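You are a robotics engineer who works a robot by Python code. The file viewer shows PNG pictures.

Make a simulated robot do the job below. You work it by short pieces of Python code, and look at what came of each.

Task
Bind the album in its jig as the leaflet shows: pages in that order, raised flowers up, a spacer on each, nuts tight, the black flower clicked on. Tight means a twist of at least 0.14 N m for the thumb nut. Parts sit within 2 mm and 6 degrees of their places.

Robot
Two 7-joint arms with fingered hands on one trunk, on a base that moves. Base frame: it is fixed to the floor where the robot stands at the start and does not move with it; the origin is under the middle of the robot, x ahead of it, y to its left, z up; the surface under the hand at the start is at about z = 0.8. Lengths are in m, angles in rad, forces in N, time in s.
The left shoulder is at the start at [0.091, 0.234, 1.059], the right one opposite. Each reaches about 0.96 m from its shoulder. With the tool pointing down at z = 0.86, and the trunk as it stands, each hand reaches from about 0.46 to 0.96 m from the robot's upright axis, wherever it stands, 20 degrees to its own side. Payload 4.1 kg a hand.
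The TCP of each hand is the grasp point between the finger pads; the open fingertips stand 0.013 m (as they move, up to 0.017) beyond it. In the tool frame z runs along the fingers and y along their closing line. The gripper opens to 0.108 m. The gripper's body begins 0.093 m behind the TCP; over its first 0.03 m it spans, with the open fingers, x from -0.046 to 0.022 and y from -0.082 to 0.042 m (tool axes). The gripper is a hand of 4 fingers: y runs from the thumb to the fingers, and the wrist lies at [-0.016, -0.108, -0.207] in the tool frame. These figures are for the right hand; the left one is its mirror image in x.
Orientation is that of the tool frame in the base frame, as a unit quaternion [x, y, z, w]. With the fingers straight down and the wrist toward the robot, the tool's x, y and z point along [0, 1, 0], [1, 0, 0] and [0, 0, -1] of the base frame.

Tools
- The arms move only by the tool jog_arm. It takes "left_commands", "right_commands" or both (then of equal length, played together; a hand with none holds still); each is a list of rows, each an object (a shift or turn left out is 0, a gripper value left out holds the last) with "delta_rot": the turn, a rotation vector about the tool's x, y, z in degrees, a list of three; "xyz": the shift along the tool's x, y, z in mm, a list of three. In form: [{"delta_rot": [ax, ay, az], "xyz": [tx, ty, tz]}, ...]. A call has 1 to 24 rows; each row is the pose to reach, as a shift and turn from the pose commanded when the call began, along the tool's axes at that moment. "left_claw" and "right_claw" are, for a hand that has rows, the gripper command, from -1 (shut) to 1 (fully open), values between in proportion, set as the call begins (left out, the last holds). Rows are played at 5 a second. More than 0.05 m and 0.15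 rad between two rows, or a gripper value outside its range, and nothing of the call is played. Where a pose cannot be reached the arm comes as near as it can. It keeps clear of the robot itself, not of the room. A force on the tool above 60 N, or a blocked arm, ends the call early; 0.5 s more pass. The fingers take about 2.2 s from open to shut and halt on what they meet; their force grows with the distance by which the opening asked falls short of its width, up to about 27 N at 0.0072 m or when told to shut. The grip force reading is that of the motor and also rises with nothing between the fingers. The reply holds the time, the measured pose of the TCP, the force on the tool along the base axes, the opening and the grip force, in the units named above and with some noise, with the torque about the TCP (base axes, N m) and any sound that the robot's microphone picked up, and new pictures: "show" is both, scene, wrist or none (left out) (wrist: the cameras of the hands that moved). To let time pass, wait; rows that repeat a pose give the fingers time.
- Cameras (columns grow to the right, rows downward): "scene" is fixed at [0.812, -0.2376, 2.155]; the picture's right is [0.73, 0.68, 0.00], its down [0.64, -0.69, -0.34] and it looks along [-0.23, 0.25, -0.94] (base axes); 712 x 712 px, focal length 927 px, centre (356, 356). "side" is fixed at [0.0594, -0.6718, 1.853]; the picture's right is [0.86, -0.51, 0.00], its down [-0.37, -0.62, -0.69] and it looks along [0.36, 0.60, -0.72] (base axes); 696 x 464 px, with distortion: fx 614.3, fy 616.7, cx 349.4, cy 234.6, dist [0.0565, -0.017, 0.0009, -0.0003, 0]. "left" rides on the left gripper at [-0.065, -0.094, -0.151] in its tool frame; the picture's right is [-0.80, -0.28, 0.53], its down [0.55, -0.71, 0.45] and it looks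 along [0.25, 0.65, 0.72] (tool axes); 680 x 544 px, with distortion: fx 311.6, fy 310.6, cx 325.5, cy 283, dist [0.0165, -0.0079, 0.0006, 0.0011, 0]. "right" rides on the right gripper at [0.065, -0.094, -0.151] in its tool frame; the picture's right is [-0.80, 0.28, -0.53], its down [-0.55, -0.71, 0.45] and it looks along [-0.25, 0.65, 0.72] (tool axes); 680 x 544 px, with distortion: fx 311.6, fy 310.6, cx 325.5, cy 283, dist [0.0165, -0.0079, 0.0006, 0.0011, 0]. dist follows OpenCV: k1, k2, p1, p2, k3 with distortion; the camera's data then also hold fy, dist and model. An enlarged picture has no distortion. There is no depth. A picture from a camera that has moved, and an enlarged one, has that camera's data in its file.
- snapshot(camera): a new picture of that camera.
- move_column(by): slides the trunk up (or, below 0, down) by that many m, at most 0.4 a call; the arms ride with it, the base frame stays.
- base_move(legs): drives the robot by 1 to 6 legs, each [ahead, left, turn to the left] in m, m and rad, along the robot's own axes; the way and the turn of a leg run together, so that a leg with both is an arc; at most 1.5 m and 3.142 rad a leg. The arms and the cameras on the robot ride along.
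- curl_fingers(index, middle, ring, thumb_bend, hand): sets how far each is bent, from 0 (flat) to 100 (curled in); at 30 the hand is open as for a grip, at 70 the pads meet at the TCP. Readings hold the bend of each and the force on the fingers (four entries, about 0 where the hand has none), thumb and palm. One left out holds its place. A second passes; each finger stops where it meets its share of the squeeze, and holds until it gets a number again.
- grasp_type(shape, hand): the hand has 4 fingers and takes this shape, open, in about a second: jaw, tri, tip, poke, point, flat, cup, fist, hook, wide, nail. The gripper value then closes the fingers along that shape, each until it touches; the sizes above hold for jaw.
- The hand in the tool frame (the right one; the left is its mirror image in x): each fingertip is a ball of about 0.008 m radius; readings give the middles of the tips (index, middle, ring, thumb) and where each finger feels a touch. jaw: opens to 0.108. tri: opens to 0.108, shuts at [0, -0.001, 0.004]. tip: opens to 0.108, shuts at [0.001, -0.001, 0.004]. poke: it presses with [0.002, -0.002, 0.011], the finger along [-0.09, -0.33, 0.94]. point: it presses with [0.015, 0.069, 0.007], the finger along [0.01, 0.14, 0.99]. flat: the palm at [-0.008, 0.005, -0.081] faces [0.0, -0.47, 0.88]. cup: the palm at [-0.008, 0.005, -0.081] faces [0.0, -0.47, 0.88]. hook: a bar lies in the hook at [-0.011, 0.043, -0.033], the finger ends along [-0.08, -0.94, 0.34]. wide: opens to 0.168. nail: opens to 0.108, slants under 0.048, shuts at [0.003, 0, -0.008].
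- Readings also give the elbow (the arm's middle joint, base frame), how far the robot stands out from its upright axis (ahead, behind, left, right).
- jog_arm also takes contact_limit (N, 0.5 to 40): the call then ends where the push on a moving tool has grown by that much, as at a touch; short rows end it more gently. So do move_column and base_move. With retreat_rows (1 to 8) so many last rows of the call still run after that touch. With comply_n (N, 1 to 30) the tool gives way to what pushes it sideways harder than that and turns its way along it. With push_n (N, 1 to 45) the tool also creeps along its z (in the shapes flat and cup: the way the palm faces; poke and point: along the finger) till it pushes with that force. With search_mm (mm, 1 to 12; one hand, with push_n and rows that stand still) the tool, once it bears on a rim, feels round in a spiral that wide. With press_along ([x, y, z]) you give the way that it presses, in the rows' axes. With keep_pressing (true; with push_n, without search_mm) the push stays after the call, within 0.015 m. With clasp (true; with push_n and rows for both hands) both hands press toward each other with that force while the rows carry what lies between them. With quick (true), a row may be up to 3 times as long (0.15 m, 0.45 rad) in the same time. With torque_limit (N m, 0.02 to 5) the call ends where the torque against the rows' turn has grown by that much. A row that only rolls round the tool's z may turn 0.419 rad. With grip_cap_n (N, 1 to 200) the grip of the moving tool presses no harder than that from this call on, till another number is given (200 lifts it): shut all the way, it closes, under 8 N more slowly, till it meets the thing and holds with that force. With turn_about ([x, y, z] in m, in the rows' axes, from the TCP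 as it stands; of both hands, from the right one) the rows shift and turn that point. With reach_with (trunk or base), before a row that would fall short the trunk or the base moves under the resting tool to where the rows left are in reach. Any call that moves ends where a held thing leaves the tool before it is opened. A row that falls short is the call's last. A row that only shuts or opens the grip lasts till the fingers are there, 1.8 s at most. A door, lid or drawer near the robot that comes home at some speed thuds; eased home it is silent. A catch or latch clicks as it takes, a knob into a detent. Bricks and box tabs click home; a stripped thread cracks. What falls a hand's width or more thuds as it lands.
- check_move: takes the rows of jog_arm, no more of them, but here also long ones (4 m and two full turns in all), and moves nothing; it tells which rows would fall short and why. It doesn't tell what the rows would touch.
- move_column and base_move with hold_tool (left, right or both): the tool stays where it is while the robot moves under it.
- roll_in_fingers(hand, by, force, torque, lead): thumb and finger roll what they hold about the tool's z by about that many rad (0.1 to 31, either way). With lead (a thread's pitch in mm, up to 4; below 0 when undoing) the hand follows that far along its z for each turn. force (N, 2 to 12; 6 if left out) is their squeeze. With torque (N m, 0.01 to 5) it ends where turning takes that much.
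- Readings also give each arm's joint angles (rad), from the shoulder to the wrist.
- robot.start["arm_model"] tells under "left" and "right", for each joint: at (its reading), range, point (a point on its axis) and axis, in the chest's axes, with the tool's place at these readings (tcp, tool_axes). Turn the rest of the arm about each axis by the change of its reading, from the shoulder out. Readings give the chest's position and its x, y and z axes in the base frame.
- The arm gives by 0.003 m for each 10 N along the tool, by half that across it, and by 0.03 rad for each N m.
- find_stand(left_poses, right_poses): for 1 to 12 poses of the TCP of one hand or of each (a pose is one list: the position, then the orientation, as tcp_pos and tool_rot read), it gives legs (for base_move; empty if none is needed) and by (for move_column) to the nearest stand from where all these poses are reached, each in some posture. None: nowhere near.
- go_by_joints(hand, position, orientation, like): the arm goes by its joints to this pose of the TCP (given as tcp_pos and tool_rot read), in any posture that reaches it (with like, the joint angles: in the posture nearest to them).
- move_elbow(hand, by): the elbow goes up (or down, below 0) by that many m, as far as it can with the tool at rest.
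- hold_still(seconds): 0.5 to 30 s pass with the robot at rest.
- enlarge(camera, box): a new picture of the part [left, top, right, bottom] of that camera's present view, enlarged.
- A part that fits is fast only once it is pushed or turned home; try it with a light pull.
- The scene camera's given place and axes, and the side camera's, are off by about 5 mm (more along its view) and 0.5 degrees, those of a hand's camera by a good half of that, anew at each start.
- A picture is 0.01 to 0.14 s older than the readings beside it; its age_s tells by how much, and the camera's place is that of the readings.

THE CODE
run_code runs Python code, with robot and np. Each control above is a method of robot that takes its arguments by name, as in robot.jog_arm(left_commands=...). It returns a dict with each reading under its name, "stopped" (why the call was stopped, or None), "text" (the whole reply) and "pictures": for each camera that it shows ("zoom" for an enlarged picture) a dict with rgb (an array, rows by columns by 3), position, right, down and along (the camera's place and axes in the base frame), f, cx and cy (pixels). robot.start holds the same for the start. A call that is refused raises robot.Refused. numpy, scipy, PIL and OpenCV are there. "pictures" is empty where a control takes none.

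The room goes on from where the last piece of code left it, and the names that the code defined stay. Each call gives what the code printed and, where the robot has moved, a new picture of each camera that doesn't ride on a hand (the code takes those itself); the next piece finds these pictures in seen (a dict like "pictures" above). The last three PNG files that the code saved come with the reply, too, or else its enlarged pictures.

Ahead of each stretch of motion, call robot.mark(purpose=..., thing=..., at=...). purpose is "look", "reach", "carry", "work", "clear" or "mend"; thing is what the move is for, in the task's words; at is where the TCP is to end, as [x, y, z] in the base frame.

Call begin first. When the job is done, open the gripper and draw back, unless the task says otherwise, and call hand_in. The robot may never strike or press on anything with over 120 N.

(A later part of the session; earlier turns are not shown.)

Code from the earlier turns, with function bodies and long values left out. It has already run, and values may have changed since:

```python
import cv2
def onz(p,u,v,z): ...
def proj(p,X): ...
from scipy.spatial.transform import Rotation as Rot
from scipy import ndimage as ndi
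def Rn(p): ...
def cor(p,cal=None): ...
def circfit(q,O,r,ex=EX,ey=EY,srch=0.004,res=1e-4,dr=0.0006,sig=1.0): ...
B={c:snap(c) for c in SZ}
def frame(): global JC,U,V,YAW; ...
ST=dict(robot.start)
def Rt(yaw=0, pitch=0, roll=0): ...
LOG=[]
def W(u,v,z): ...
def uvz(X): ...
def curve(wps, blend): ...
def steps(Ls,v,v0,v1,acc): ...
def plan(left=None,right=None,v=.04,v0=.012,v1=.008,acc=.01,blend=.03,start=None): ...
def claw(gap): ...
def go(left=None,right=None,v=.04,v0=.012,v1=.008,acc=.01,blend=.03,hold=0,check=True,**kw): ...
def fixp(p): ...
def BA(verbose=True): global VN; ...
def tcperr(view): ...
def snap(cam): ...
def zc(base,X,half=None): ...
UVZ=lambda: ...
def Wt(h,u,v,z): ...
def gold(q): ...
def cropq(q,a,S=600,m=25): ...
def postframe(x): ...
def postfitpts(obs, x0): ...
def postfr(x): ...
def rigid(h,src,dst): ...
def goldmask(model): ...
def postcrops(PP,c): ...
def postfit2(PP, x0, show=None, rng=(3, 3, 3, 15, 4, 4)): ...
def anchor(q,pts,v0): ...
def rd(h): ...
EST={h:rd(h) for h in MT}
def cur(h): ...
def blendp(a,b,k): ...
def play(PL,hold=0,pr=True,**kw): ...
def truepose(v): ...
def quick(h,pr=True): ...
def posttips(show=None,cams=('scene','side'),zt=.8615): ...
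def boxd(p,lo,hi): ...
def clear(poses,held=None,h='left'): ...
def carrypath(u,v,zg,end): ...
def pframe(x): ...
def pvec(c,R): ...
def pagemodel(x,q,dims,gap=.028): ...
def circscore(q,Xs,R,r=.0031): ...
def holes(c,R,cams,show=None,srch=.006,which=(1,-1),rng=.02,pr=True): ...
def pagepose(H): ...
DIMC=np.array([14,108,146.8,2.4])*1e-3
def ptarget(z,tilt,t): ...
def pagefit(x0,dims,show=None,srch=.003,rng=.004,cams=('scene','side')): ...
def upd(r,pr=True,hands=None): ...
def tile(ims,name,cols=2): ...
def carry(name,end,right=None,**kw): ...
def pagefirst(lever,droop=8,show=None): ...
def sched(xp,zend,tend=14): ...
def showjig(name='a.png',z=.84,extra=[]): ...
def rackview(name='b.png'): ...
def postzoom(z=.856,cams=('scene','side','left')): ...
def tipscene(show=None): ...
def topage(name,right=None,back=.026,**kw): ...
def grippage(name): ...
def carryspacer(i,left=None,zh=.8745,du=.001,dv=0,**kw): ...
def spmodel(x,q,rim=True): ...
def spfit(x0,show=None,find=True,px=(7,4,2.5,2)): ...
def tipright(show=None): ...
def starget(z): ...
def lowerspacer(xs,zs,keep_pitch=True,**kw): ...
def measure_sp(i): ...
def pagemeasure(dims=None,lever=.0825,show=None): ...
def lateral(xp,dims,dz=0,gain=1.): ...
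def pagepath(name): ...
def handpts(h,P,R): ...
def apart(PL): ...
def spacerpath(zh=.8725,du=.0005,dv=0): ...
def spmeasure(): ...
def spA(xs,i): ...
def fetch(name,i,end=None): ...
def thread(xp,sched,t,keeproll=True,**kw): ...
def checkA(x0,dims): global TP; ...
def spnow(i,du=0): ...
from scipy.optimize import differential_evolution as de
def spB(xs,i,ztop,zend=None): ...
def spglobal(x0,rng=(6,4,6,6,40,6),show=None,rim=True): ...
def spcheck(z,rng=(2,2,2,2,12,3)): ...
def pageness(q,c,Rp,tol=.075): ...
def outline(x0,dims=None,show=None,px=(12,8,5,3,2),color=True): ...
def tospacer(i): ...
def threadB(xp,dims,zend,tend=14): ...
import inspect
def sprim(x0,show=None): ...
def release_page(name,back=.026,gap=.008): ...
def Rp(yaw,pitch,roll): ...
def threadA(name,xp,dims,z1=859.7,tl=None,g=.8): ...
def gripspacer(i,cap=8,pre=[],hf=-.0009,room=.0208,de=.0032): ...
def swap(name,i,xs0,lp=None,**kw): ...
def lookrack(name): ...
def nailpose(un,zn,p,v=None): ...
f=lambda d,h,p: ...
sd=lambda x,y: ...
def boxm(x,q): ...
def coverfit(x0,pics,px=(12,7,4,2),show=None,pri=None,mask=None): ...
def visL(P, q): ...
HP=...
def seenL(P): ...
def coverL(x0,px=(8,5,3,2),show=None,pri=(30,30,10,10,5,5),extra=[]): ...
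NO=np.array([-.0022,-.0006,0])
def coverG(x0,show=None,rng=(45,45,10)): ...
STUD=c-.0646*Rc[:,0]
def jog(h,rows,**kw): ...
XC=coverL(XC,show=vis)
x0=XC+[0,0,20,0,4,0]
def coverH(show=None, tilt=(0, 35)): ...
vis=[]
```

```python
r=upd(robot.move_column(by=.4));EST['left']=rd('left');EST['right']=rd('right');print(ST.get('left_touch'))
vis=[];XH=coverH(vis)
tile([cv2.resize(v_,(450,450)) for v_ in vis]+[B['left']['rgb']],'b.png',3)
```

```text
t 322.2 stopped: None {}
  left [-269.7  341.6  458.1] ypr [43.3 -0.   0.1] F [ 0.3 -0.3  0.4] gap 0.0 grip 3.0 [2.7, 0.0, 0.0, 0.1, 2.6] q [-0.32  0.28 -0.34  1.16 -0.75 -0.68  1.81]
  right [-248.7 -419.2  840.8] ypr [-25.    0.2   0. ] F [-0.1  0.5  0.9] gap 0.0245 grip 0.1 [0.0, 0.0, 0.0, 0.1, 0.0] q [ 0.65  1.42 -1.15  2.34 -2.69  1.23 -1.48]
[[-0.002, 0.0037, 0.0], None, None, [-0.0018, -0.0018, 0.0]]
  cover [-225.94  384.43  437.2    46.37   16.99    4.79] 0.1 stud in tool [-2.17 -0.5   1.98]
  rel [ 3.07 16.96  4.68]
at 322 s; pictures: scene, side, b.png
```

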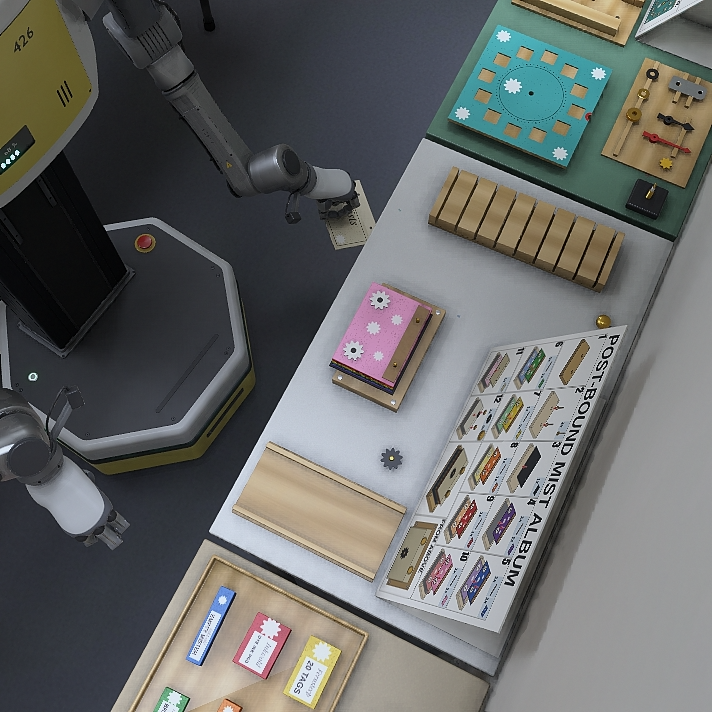

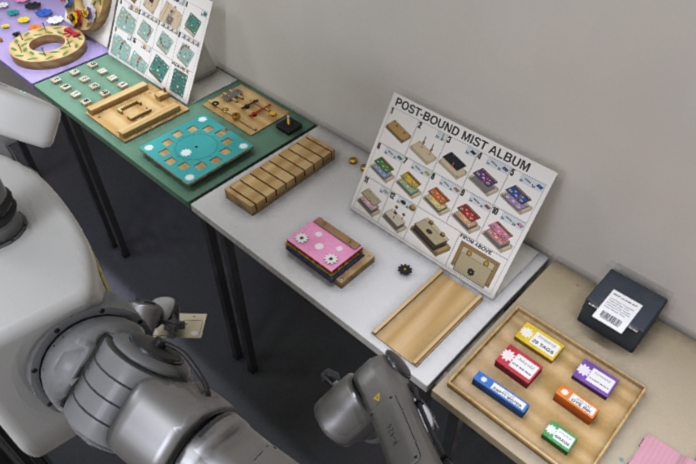

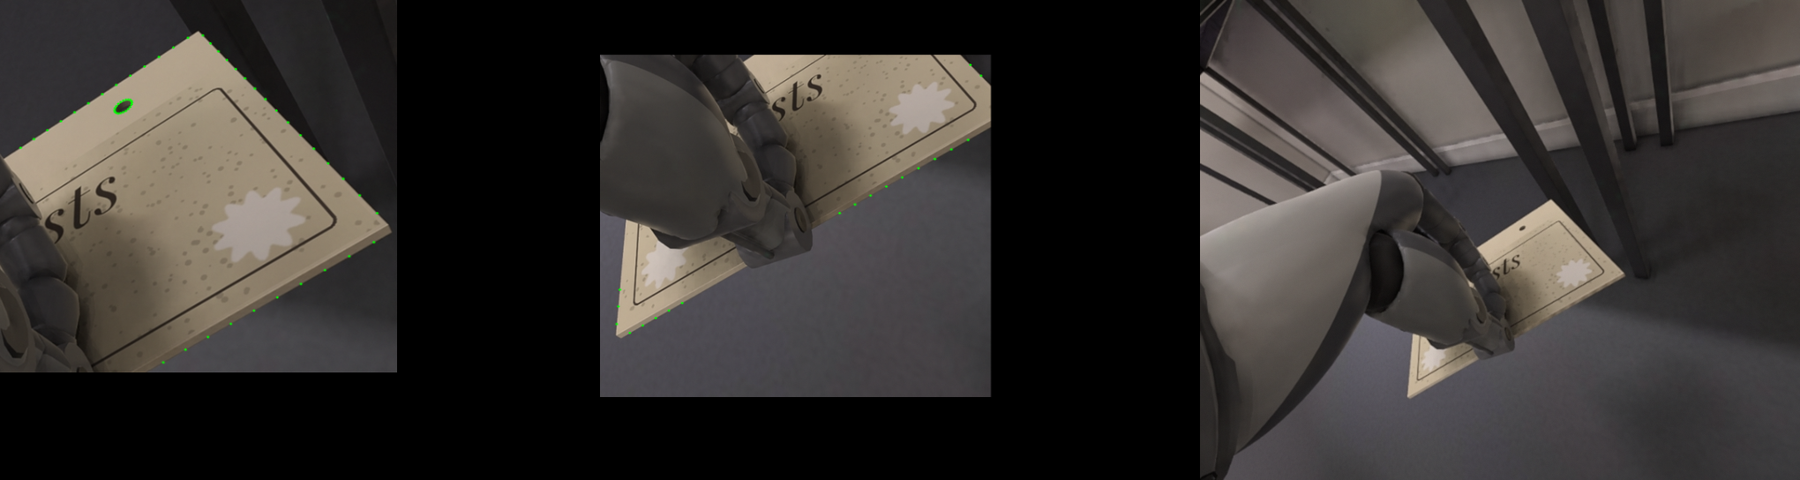

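```python
PT=tipscene()
Pe,Re=rigid('left',pframe(XH),pframe(ptarget(875,6,DIMC[3])));print(uvz(Pe),Rot.from_matrix(Rt().T@Re).as_euler('ZYX',degrees=True))
LP=[(W(-.262,.355,.68),Rt(38)),(W(-.25,.365,.885),Rt(28,2)),(W(-.165,.28,.935),Rt(14,6)),(Pe+[0,0,.035]+.06*V-.008*U,Re),(Pe,Re)]
RT=[(W(-.225,-.40,.905),Rt(-20)),(W(-.08,-.32,.92),Rt(-8)),(W(.055,-.265,.90),Rt())]
PL=plan(left=LP,right=RT,v=.032,v0=.006,v1=.005,acc=.006,blend=.05)
c,Rc=pframe(XH);P0,R0=cur('left');K=np.array([c+a*Rc[:,0]+b*Rc[:,1] for a in(.014,-.04,-.094) for b in(-.0734,0,.0734)]);K=(K-P0)@R0
d={}
for P,R in plan(left=LP,v=.008,v0=.008,blend=.05)['left']:
    X=uvz(P+K@R.T)
    for nm,lo,hi in(('table',[-.12,-.4,.72],[.34,.9,.8]),('rack',[-.04,.225,.8],[.26,.335,.836]),('stack',[-.07,-.075,.8],[.04,.075,.8625])):d[nm]=min(d.get(nm,9),boxd(X,lo,hi).min())
print(d,len(PL['left']),apart(PL));assert d['table']>.025
robot.mark(purpose='carry',thing='beige front cover',at=Pe.tolist())
r=go(left=LP,right=RT,v=.032,v0=.006,v1=.005,acc=.006,blend=.05);print(ST.get('left_touch'))
vis=[];XH=coverH(vis)
tile([cv2.resize(v_,(450,450)) for v_ in vis]+[B['left']['rgb']],'b.png',3);showjig(z=.875)
```

```text
tip L [ 26.    40.46 862.5 ] 2.98 0.02  tip R [ 25.98 -39.6  862.5 ] 2.97 0.02
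[-0.0379  0.0027  0.8836] [  2.5455  -4.0616 -11.173 ]
{'table': np.float64(0.030268087127446424), 'rack': np.float64(0.07768210151911839), 'stack': np.float64(0.011036631797845711)} 32 (np.float64(0.149), 31, 32)
left hand would fall short: row 12, 13, 14, 15, 16, 17, 18 (row 12: joint 4 at its end (1 is at the shoulder); short by 0.04 m and 0.052 rad; another posture of the arm reaches the last pose; with reach_with the robot looks for a place from which the rows are in reach)
left fingertips at the last pose, as now bent (base frame): [[0.479, 0.165, 0.893], [0.455, 0.177, 0.941], [0.447, 0.194, 0.947], [0.466, 0.164, 0.892]]
right fingertips at the last pose, as now bent (base frame): [[0.652, -0.05, 0.897], [0.658, -0.068, 0.896], [0.637, -0.093, 0.961], [0.618, -0.072, 0.898]]
Traceback (most recent call last):
  File "code164", line 13, in <module>
    r=go(left=LP,right=RT,v=.032,v0=.006,v1=.005,acc=.006,blend=.05);print(ST.get('left_touch'))
  File "code17", line 42, in go
    if 'every row is in reach' not in c['text']:print(c['text']);raise RuntimeError('unreachable')
                                                                 ^^^^^^^^^^^^^^^^^^^^^^^^^^^^^^^^^
RuntimeError: unreachable
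at 322 s; pictures: scene, side, 1749_zoom.png, 1750_zoom.png
```

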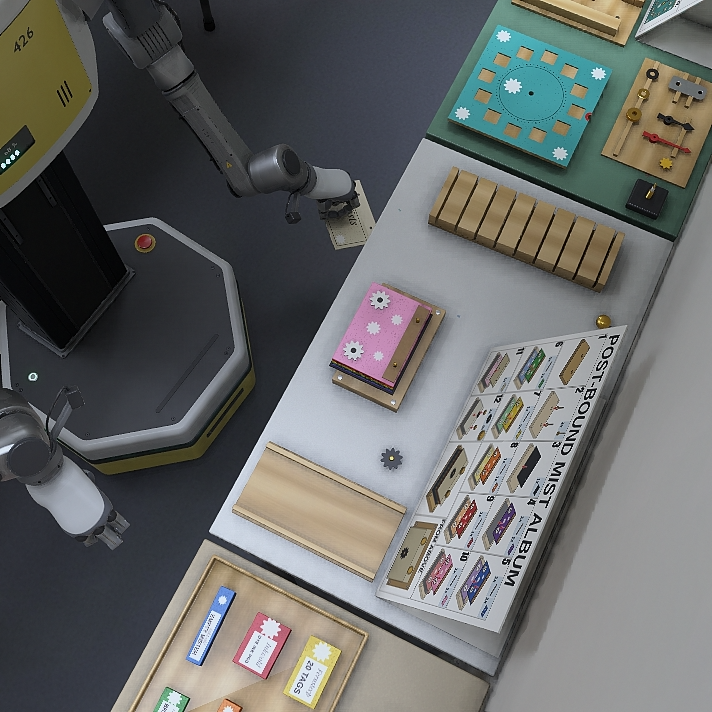

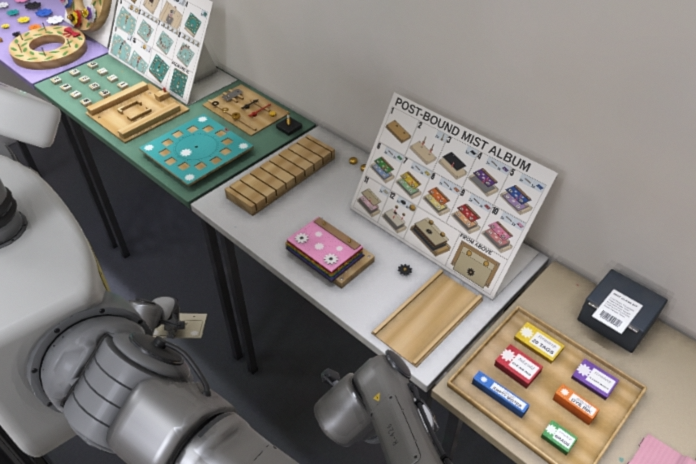

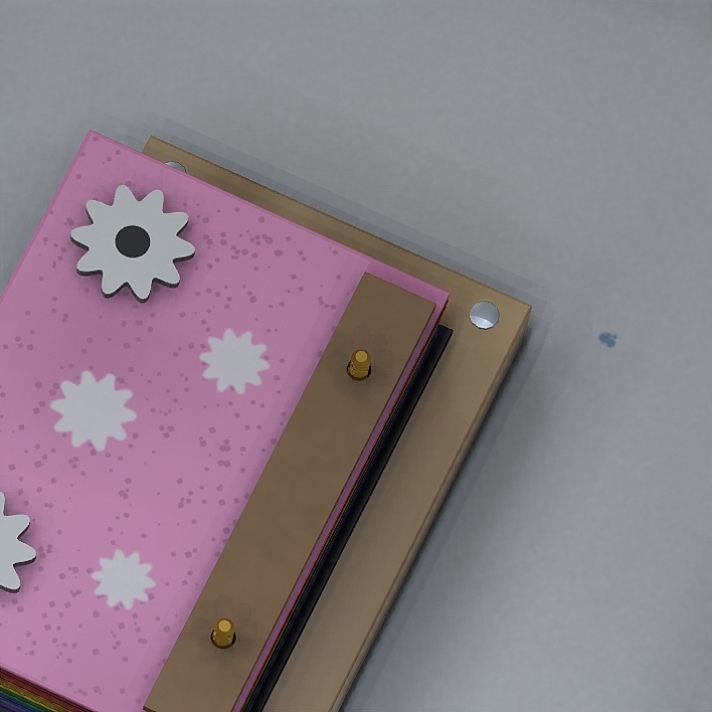

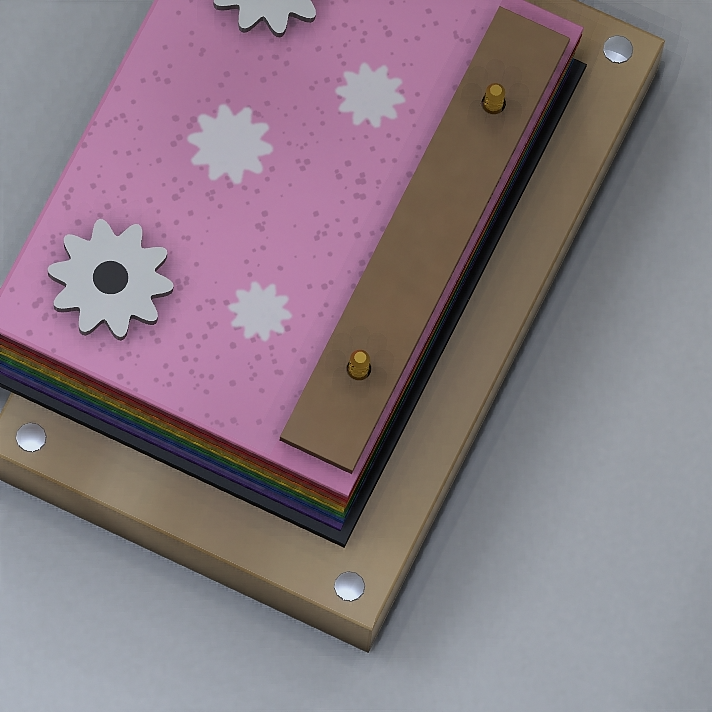

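```python
LP=[(W(-.245,.375,.66),Rt(25)),(W(-.222,.405,.855),Rt(5,1)),(W(-.11,.345,.905),Rt(0,3)),(W(-.055,.17,.915),Rt(-2,8)),(Pe+[0,0,.028]+.03*V,Re),(Pe,Re)]
PL=plan(left=LP,right=RT,v=.032,v0=.006,v1=.005,acc=.006,blend=.05)
d={}
for P,R in plan(left=LP,v=.008,v0=.008,blend=.05)['left']:
    X=uvz(P+K@R.T)
    for nm,lo,hi in(('table',[-.12,-.4,.72],[.34,.9,.81]),('rack',[-.04,.225,.8],[.26,.335,.836]),('stack',[-.07,-.075,.8],[.04,.075,.8625])):d[nm]=min(d.get(nm,9),boxd(X,lo,hi).min())
print(d,len(PL['left']),apart(PL));assert d['table']>.017 and d['rack']>.02
r=go(left=LP,right=RT,v=.032,v0=.006,v1=.005,acc=.006,blend=.05);print(ST.get('left_touch'))
vis=[];XH=coverH(vis)
tile([cv2.resize(v_,(450,450)) for v_ in vis]+[B['left']['rgb']],'b.png',3);showjig(z=.875)
```

```text
{'table': np.float64(0.01208560235158374), 'rack': np.float64(0.03429288633407492), 'stack': np.float64(0.011036631797845711)} 33 (np.float64(0.149), 32, 33)
Traceback (most recent call last):
  File "code165", line 7, in <module>
    print(d,len(PL['left']),apart(PL));assert d['table']>.017 and d['rack']>.02
                                              ^^^^^^^^^^^^^^^^^^^^^^^^^^^^^^^^^
AssertionError
at 322 s; pictures: none, as the robot has not moved
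```

```python
LP=[(W(-.25,.385,.66),Rt(22)),(W(-.238,.425,.87),Rt(3,1)),(W(-.11,.35,.908),Rt(0,3)),(W(-.055,.17,.915),Rt(-2,8)),(Pe+[0,0,.028]+.03*V,Re),(Pe,Re)]
PL=plan(left=LP,right=RT,v=.032,v0=.006,v1=.005,acc=.006,blend=.045)
d={}
for P,R in plan(left=LP,v=.008,v0=.008,blend=.045)['left']:
    X=uvz(P+K@R.T)
    for nm,lo,hi in(('table',[-.12,-.4,.72],[.34,.9,.81]),('rack',[-.04,.225,.8],[.26,.335,.836]),('stack',[-.07,-.075,.8],[.04,.075,.8625])):d[nm]=min(d.get(nm,9),boxd(X,lo,hi).min())
print(d,len(PL['left']),apart(PL));assert d['table']>.02 and d['rack']>.02
r=go(left=LP,right=RT,v=.032,v0=.006,v1=.005,acc=.006,blend=.045);print(ST.get('left_touch'))
vis=[];XH=coverH(vis)
tile([cv2.resize(v_,(450,450)) for v_ in vis]+[B['left']['rgb']],'b.png',3);showjig(z=.875)
```

```text
{'table': np.float64(0.03310329495758177), 'rack': np.float64(0.04067573138591128), 'stack': np.float64(0.011036631797845711)} 34 (np.float64(0.149), 33, 34)
t 331.3 stopped: None {}
  left [-39.4   4.5 884.1] ypr [-2.3 11.2 -4.1] F [-0.8 -0.6 -0.1] gap 0.0 grip 6.9 [0.0, 0.0, 0.0, 0.0, 0.0] q [ 0.52  0.59 -0.99  2.13 -0.05 -1.55  1.34]
  right [  53.9 -265.1  899.6] ypr [-0.1 -0.1 -0.4] F [-0.1  0.7 -0.1] gap 0.0245 grip 0.0 [0.0, 0.1, 0.1, 0.0, 0.1] q [ 1.13  0.83 -1.15  1.49 -2.26  1.03 -2.26]
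None
  cover [ 23.58   1.67 873.59   1.64   4.05 -16.22] 0.1 stud in tool [-4.25 -2.41  5.86]
  rel [  4.4   14.94 -11.28]
at 336 s; pictures: scene, side, b.png, a.png
```

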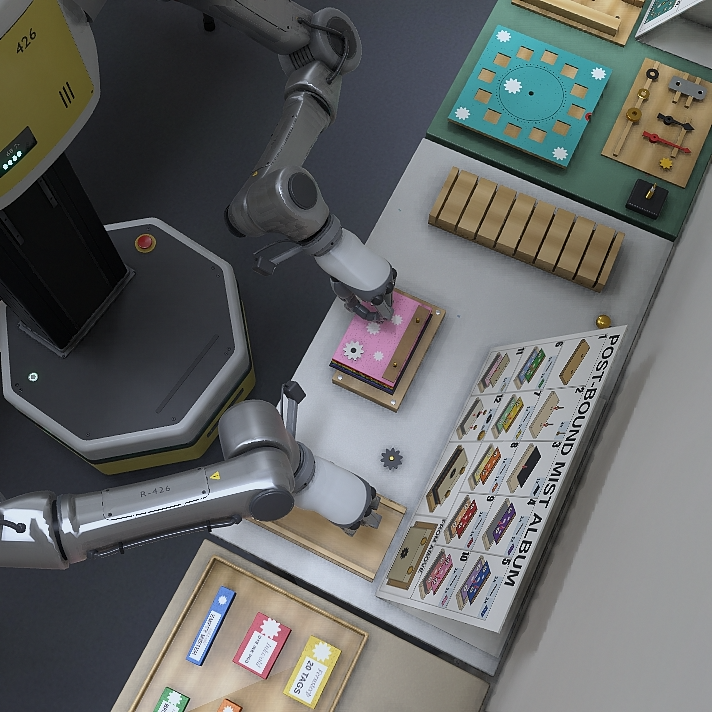

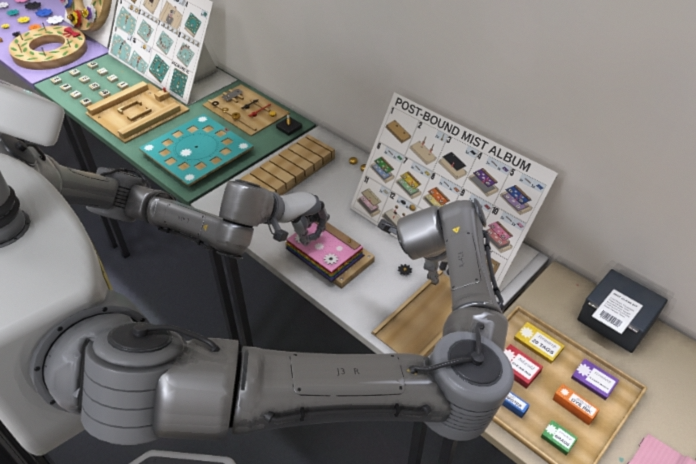

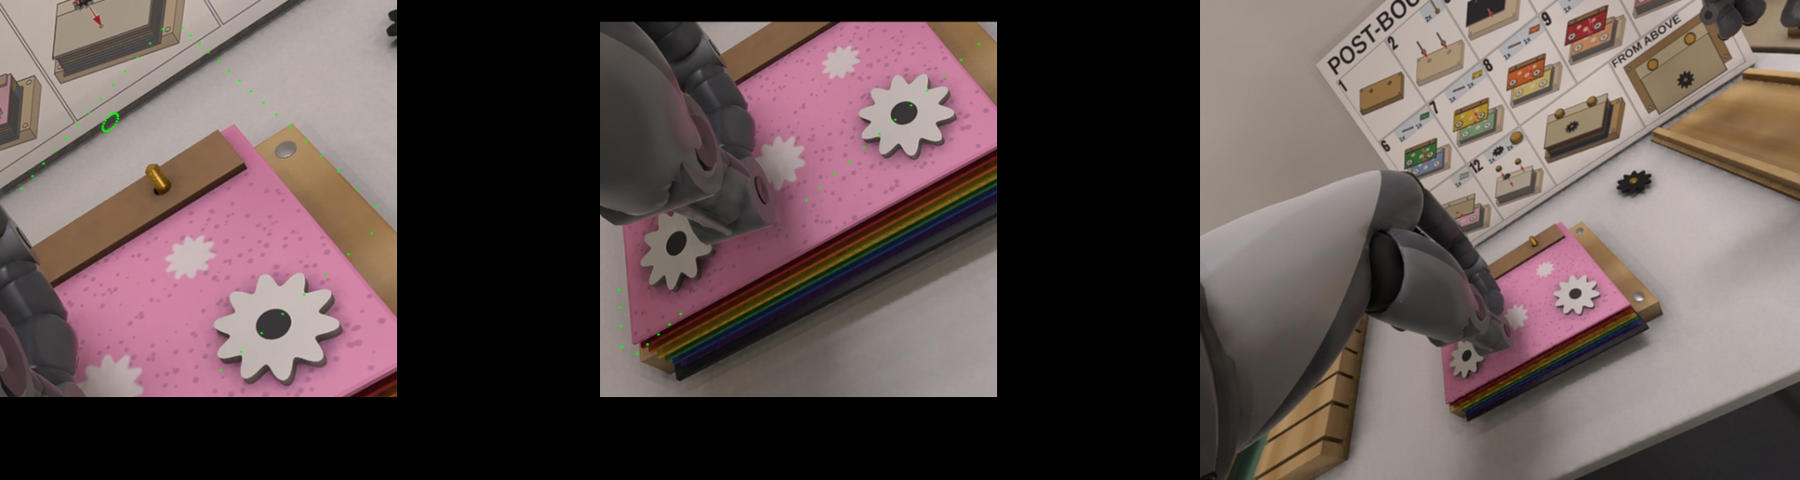

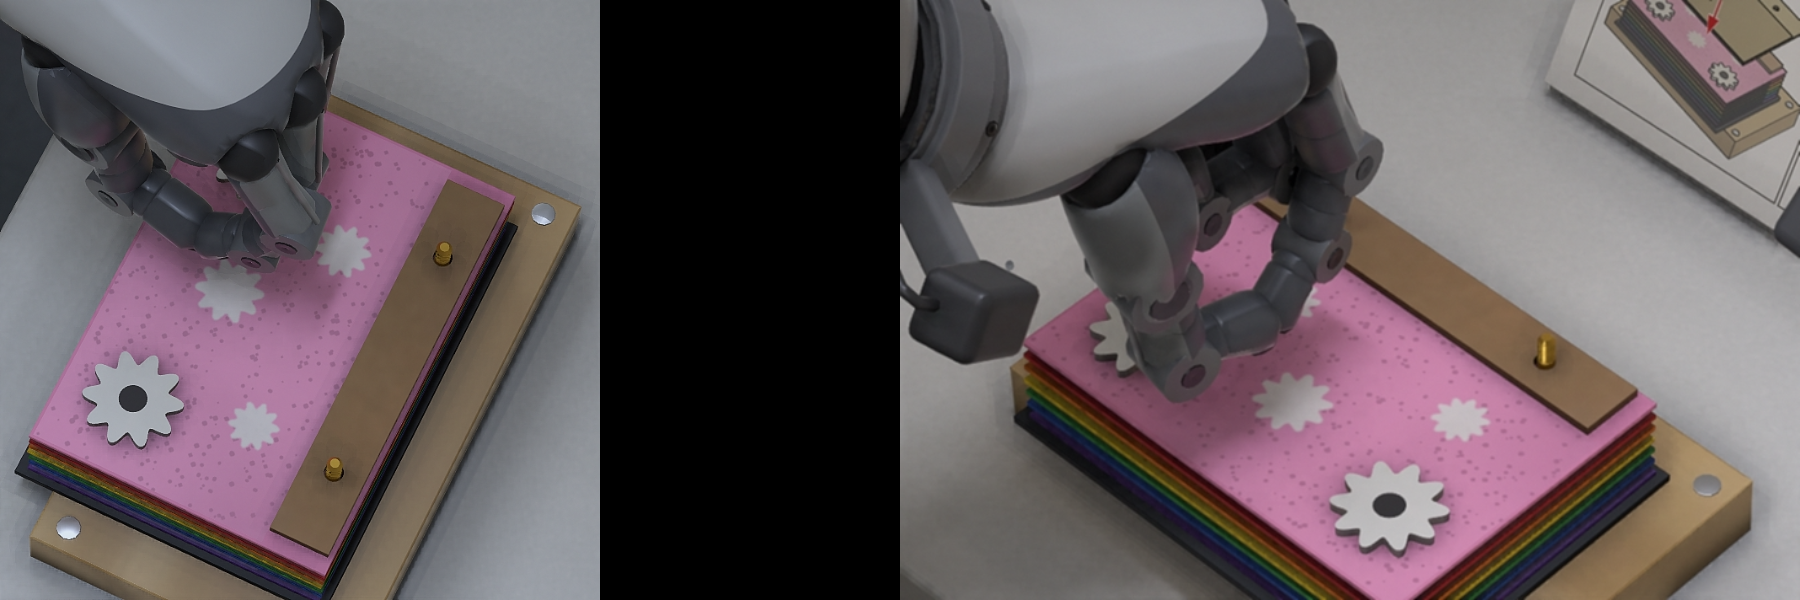

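```python
for l in LOG[-3:]:print(l['t'],l.get('heard'),l['stopped'],np.round(uvz(np.array(l['left_tcp_pos'])),3),l['left_finger forces'],l['left_finger_force'],l.get('left_touch'),l['left_fingertips'][0],l['left_fingertips'][3],l['left_joint angles'])
for c_ in('left','right','side','scene'):B[c_]=snap(c_)
z1=robot.enlarge(camera='side',box=[0,180,430,464])['pictures']['zoom']
br=lambda im:(np.clip(im/255.*1.7,0,1)**.8*255).astype('uint8')
tile([br(B['left']['rgb']),br(B['right']['rgb']),br(z1['rgb']),br(robot.enlarge(camera='scene',box=[160,0,520,360])['pictures']['zoom']['rgb'])],'b.png',2)
```

```text
322.2 None None [-0.27   0.342  0.458] [2.7, 0.0, 0.0, 0.1, 2.6, 0.1] 3.0 [[-0.002, 0.0037, 0.0], None, None, [-0.0018, -0.0018, 0.0]] [-0.0042, 0.0075, -0.0063] [-0.0017, -0.0063, -0.0095] [-0.319, 0.284, -0.34, 1.155, -0.749, -0.675, 1.808]
326.7 thud None [-0.193  0.4    0.884] [0.1, 0.0, 0.1, 0.1, 0.1, 0.1] 7.0 None [-0.0027, 0.0049, -0.0076] [-0.0031, -0.0042, -0.0085] [-0.737, 1.438, -0.052, 2.374, 0.213, -0.766, 1.314]
331.3 None None [-0.039  0.004  0.884] [0.0, 0.0, 0.0, 0.0, 0.0, 0.0] 6.9 None [-0.0027, 0.0049, -0.0076] [-0.0031, -0.0042, -0.0085] [0.515, 0.588, -0.99, 2.129, -0.047, -1.553, 1.34]
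at 338 s; pictures: b.png
```

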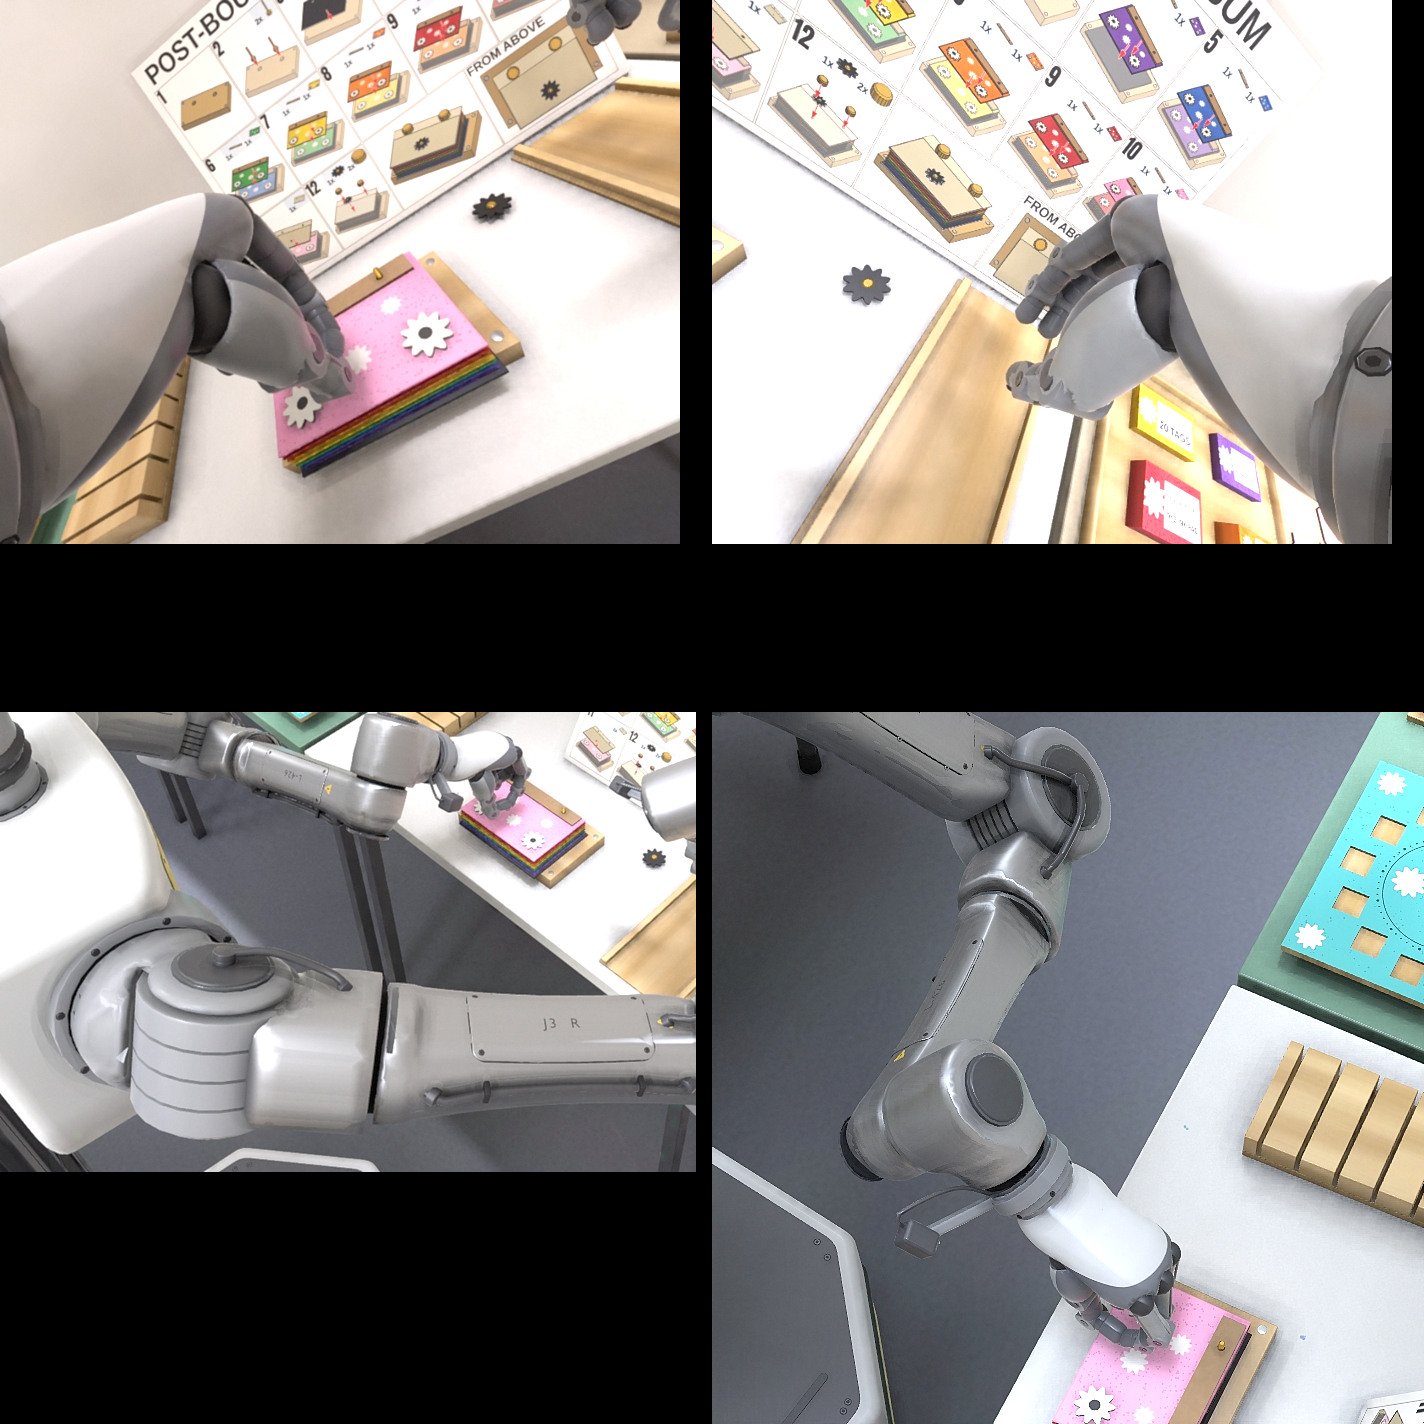

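```python
for i in range(3):
    TP=tipscene()
    q=cor(zc(B['scene'],W(.0,-.045,.85)))
    Y,r_,e_,_=circfit(q,W(-.044,-.046,.8535),.0047,srch=.004,res=5e-5);print('   flower centre',np.round(uvz(Y)*1e3,3),round(r_*1e3,2),round(e_*1e3,3))
    import time;time.sleep(.5)
print(robot.snapshot(camera='scene')['text'])
```

```text
tip L [ 26.    40.45 862.5 ] 2.98 0.02  tip R [ 25.98 -39.6  862.5 ] 2.97 0.02
   flower centre [-40.572 -45.065 853.5  ] 4.46 0.024
  tip L [ 26.    40.45 862.5 ] 2.98 0.02  tip R [ 25.98 -39.6  862.5 ] 2.97 0.02
   flower centre [-40.572 -45.064 853.5  ] 4.46 0.024
  tip L [ 26.    40.45 862.5 ] 2.98 0.02  tip R [ 25.98 -39.6  862.5 ] 2.97 0.02
   flower centre [-40.572 -45.064 853.5  ] 4.46 0.024
taken
at 348 s; pictures: 1775_zoom.png, 1776_zoom.png, 1777_zoom.png
```

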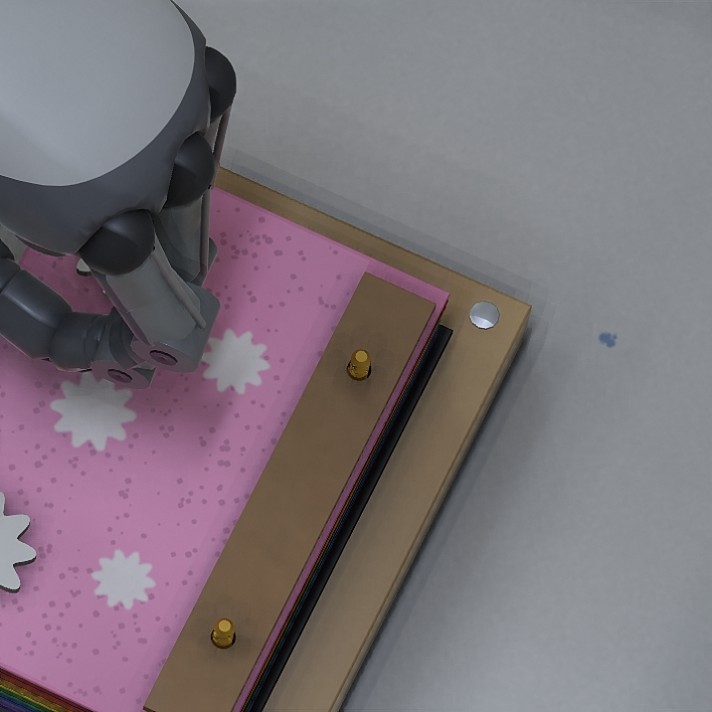

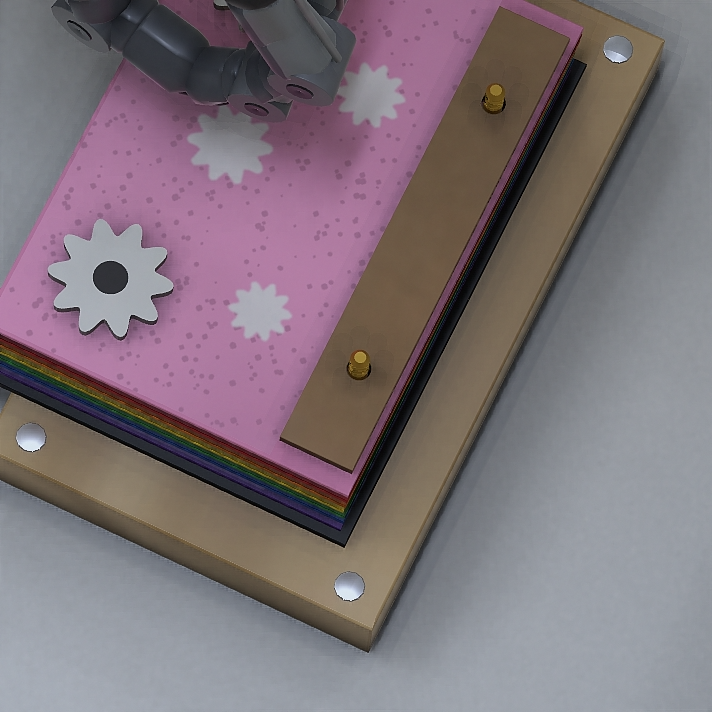

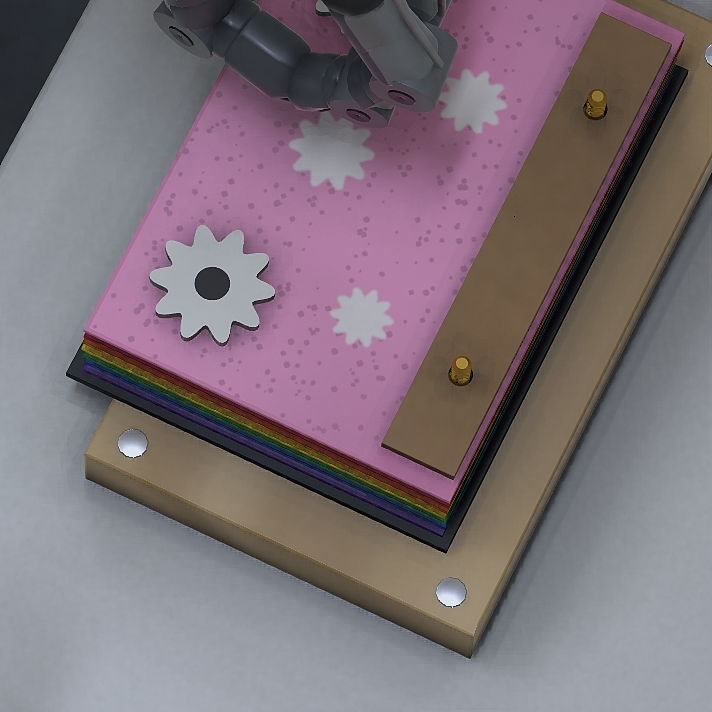

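```python
robot.mark(purpose='mend',thing='beige front cover (fallen to the floor)',at=W(-.23,.35,.01).tolist())
P,R=cur('left')
LP=[(W(-.06,.12,.915),Rt(0,6)),(W(-.12,.33,.905),Rt(3,2)),(W(-.235,.40,.86),Rt(12)),(W(-.26,.37,.70),Rt(28)),(W(-.26,.34,.58),Rt(38))]
RT=[(W(-.08,-.32,.92),Rt(-8)),(W(-.225,-.40,.905),Rt(-20)),(W(-.25,-.42,.84),Rt(-25))]
r=go(left=LP,right=RT,v=.045,v0=.012,v1=.012,blend=.05,left_claw=claw(.014))
for c_ in('left','right','side','scene'):B[c_]=snap(c_)
z1=robot.enlarge(camera='side',box=[0,180,430,464])['pictures']['zoom']
tile([br(B['left']['rgb']),br(B['right']['rgb']),br(z1['rgb'])],'b.png',3)
```

```text
t 352.4 stopped: None {}
  left [-260.   339.   580.3] ypr [38.1 -0.1  0.1] F [-0.  -0.5 -0.7] gap 0.0143 grip 0.1 [0.0, 0.0, 0.0, 0.0, 0.0] q [-0.42  0.56 -0.51  1.71 -0.45 -0.99  1.65]
  right [-250.1 -420.8  840.7] ypr [-24.8   0.2  -0.1] F [ 0.6  0.4 -0.4] gap 0.0245 grip 0.1 [0.0, 0.1, 0.1, 0.1, 0.1] q [ 0.65  1.42 -1.15  2.34 -2.7   1.22 -1.48]
at 352 s; pictures: scene, side, b.png
```

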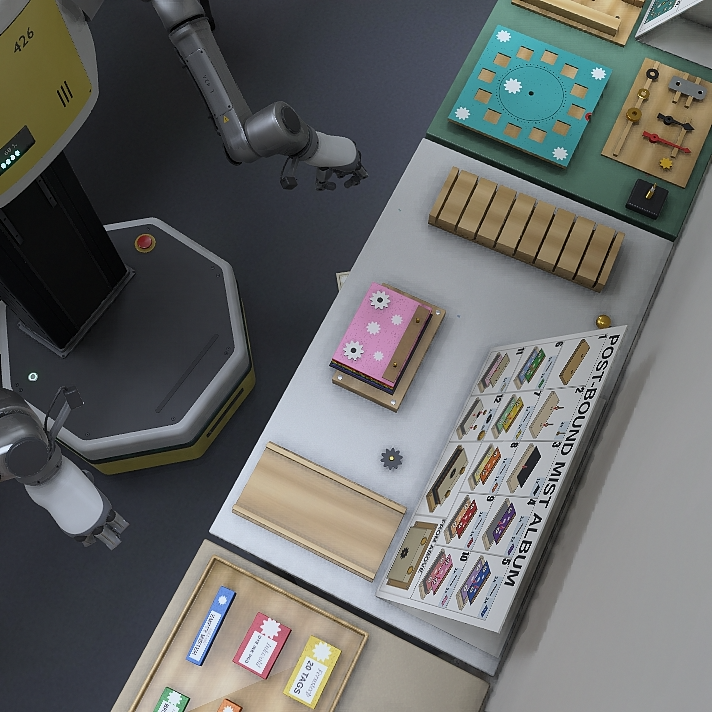

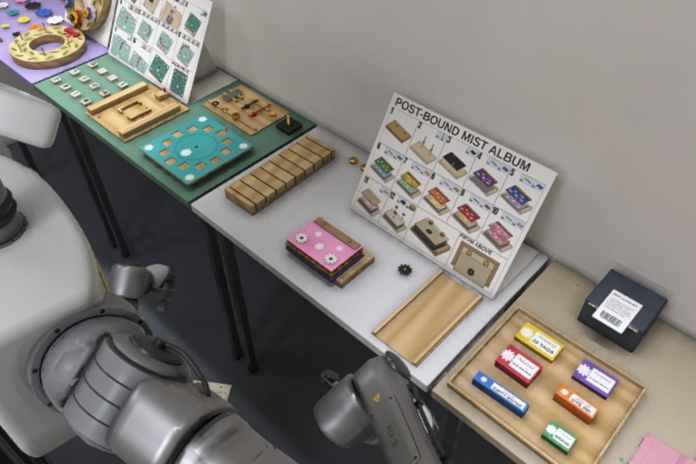

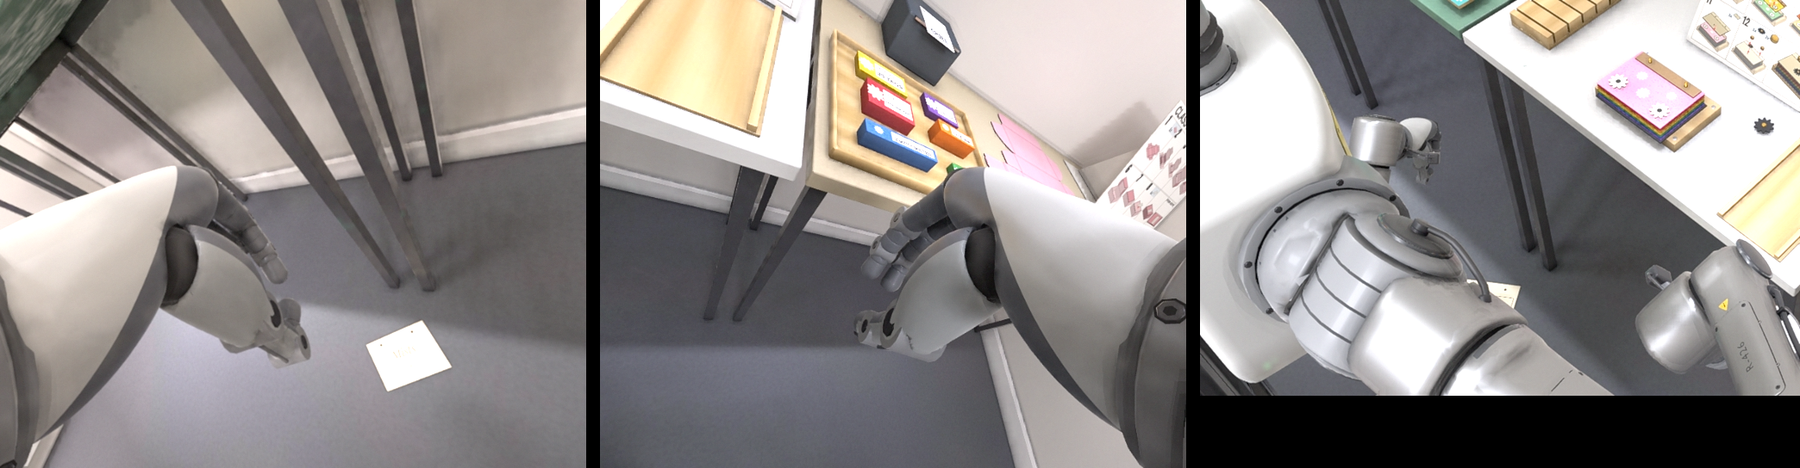

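```python
b=cor(B['left']);k=680/586
C=[uvz(onz(b,p_[0]*k,p_[1]*k,.0024))*1e3 for p_ in((421,321),(451,366),(388,390),(366,346))];print(np.round(C))
dx=(C[0]-C[1]+C[3]-C[2]);dx/=np.linalg.norm(dx);yw=np.degrees(np.arctan2(dx[1],dx[0]));c0=np.mean(C,0)+40*dx
q=cor(zc(B['left'],W(*(np.mean(C,0)*1e-3)),60));vis=[]
XC,e=coverfit(np.array([c0[0],c0[1],2.1,yw,0,0]),[q],px=(16,8,4,2),show=vis,pri=[30,30,1,10,.1,.1]);print(XC,e)
c,Rc=pframe(XC);STUD=c-.0646*Rc[:,0];print(uvz(STUD));tile([q['rgb']]+vis,'b.png',2)
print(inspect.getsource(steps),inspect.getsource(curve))
```

```text
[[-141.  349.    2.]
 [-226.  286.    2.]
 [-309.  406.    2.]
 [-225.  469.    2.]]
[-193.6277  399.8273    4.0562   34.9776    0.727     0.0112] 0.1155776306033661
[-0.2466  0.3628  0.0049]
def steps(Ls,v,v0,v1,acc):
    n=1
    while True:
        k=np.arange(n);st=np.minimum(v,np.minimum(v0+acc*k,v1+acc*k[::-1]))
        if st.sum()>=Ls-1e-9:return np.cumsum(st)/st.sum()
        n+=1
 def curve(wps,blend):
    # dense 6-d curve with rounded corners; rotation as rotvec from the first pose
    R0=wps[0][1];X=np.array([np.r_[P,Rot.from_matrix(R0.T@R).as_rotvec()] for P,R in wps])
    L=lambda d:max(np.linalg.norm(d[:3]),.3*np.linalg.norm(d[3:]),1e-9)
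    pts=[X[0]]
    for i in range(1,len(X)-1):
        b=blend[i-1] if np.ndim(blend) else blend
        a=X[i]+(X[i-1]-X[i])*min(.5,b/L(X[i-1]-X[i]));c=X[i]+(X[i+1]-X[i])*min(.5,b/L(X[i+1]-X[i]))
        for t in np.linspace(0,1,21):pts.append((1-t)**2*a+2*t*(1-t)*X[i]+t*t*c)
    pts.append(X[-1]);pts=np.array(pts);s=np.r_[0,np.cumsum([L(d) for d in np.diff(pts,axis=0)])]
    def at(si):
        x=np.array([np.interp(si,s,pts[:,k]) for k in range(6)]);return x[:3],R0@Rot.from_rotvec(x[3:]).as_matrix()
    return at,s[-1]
at 352 s; pictures: b.png
```

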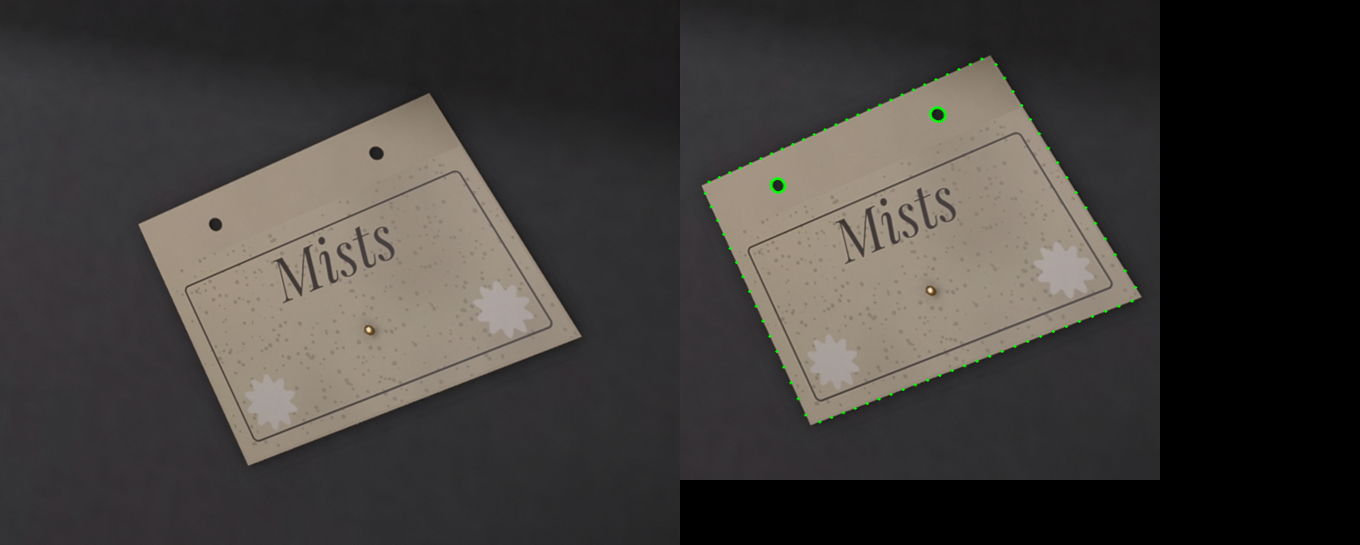

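```python
r=upd(robot.move_column(by=-.4));EST['left']=rd('left');EST['right']=rd('right')
B['left']=snap('left');c,Rc=pframe(XC);q=cor(zc(B['left'],c-.04*Rc[:,0],100));vis=[]
XC,e=coverfit(np.r_[XC[:2],2.1,XC[3],0,0],[q],px=(16,8,4,2),show=vis,pri=[30,30,1,10,.1,.1]);print(XC,e)
XC[2]=2.1;XC[4:]=0;c,Rc=pframe(XC);STUD=c-.0646*Rc[:,0];R=Rt(XC[3]);tgt=STUD-R@NO
r=go(left=[(tgt+[0,0,.03],R)],v=.035,v0=.012,v1=.008)
r=upd(robot.move_column(by=-.30,hold_tool='left'));EST['left']=rd('left');EST['right']=rd('right')
print(uvz(np.array(ST['left_elbow'])),ST['chest position'],ST['trunk travel left (down, up)'])
vis=[];XC=coverG(XC,vis,rng=(20,20,5))
tile([cv2.resize(v_,(544,544)) for v_ in vis]+[B['left']['rgb']],'b.png',3)
```

```text
t 357.6 stopped: None {}
  left [-261.2  339.5  180.5] ypr [38.1 -0.1  0.1] F [ 0.4 -0.4  0. ] gap 0.0143 grip 0.1 [0.0, 0.1, 0.0, 0.0, 0.0] q [-0.41  0.57 -0.52  1.71 -0.45 -1.    1.65]
  right [-249.7 -422.   441.9] ypr [-24.8   0.2  -0.1] F [0.3 0.1 0.6] gap 0.0245 grip 0.1 [0.1, 0.1, 0.1, 0.0, 0.1] q [ 0.65  1.42 -1.15  2.34 -2.7   1.22 -1.49]
[-195.1288  400.5382    1.4994   35.0324    0.5712    0.0032] 0.07826472882218893
t 360.1 stopped: None {}
  left [-246.6  365.1   31.1] ypr [35.1  0.1  0.1] F [-0.5  0.2  0.3] gap 0.0143 grip 0.0 [0.0, 0.0, 0.0, 0.1, 0.1] q [-0.21  0.41 -0.5   0.95 -0.8  -0.52  2.  ]
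t 365.0 stopped: None {}
  left [-246.6  365.    30.9] ypr [35.1  0.1  0.1] F [ 0.2  0.9 -0.1] gap 0.0143 grip 0.0 [0.1, 0.1, 0.0, 0.1, 0.0] q [-0.48  0.82 -0.43  2.18 -0.21 -1.25  1.52]
  right [-250.1 -421.4  141.7] ypr [-24.8   0.3  -0.2] F [ 0.3  0.5 -0.2] gap 0.0245 grip 0.1 [0.0, 0.0, 0.1, 0.1, 0.0] q [ 0.64  1.42 -1.15  2.33 -2.7   1.22 -1.49]
[-0.631   0.4828  0.3008] [-0.0838, -0.0249, 0.5456] [-0.05, 0.89]
  cover [-194.59  402.03    1.55   35.      0.62    0.13] 0.09 stud in tool [ 0.41 -0.78 28.61]
at 365 s; pictures: scene, side, b.png
```

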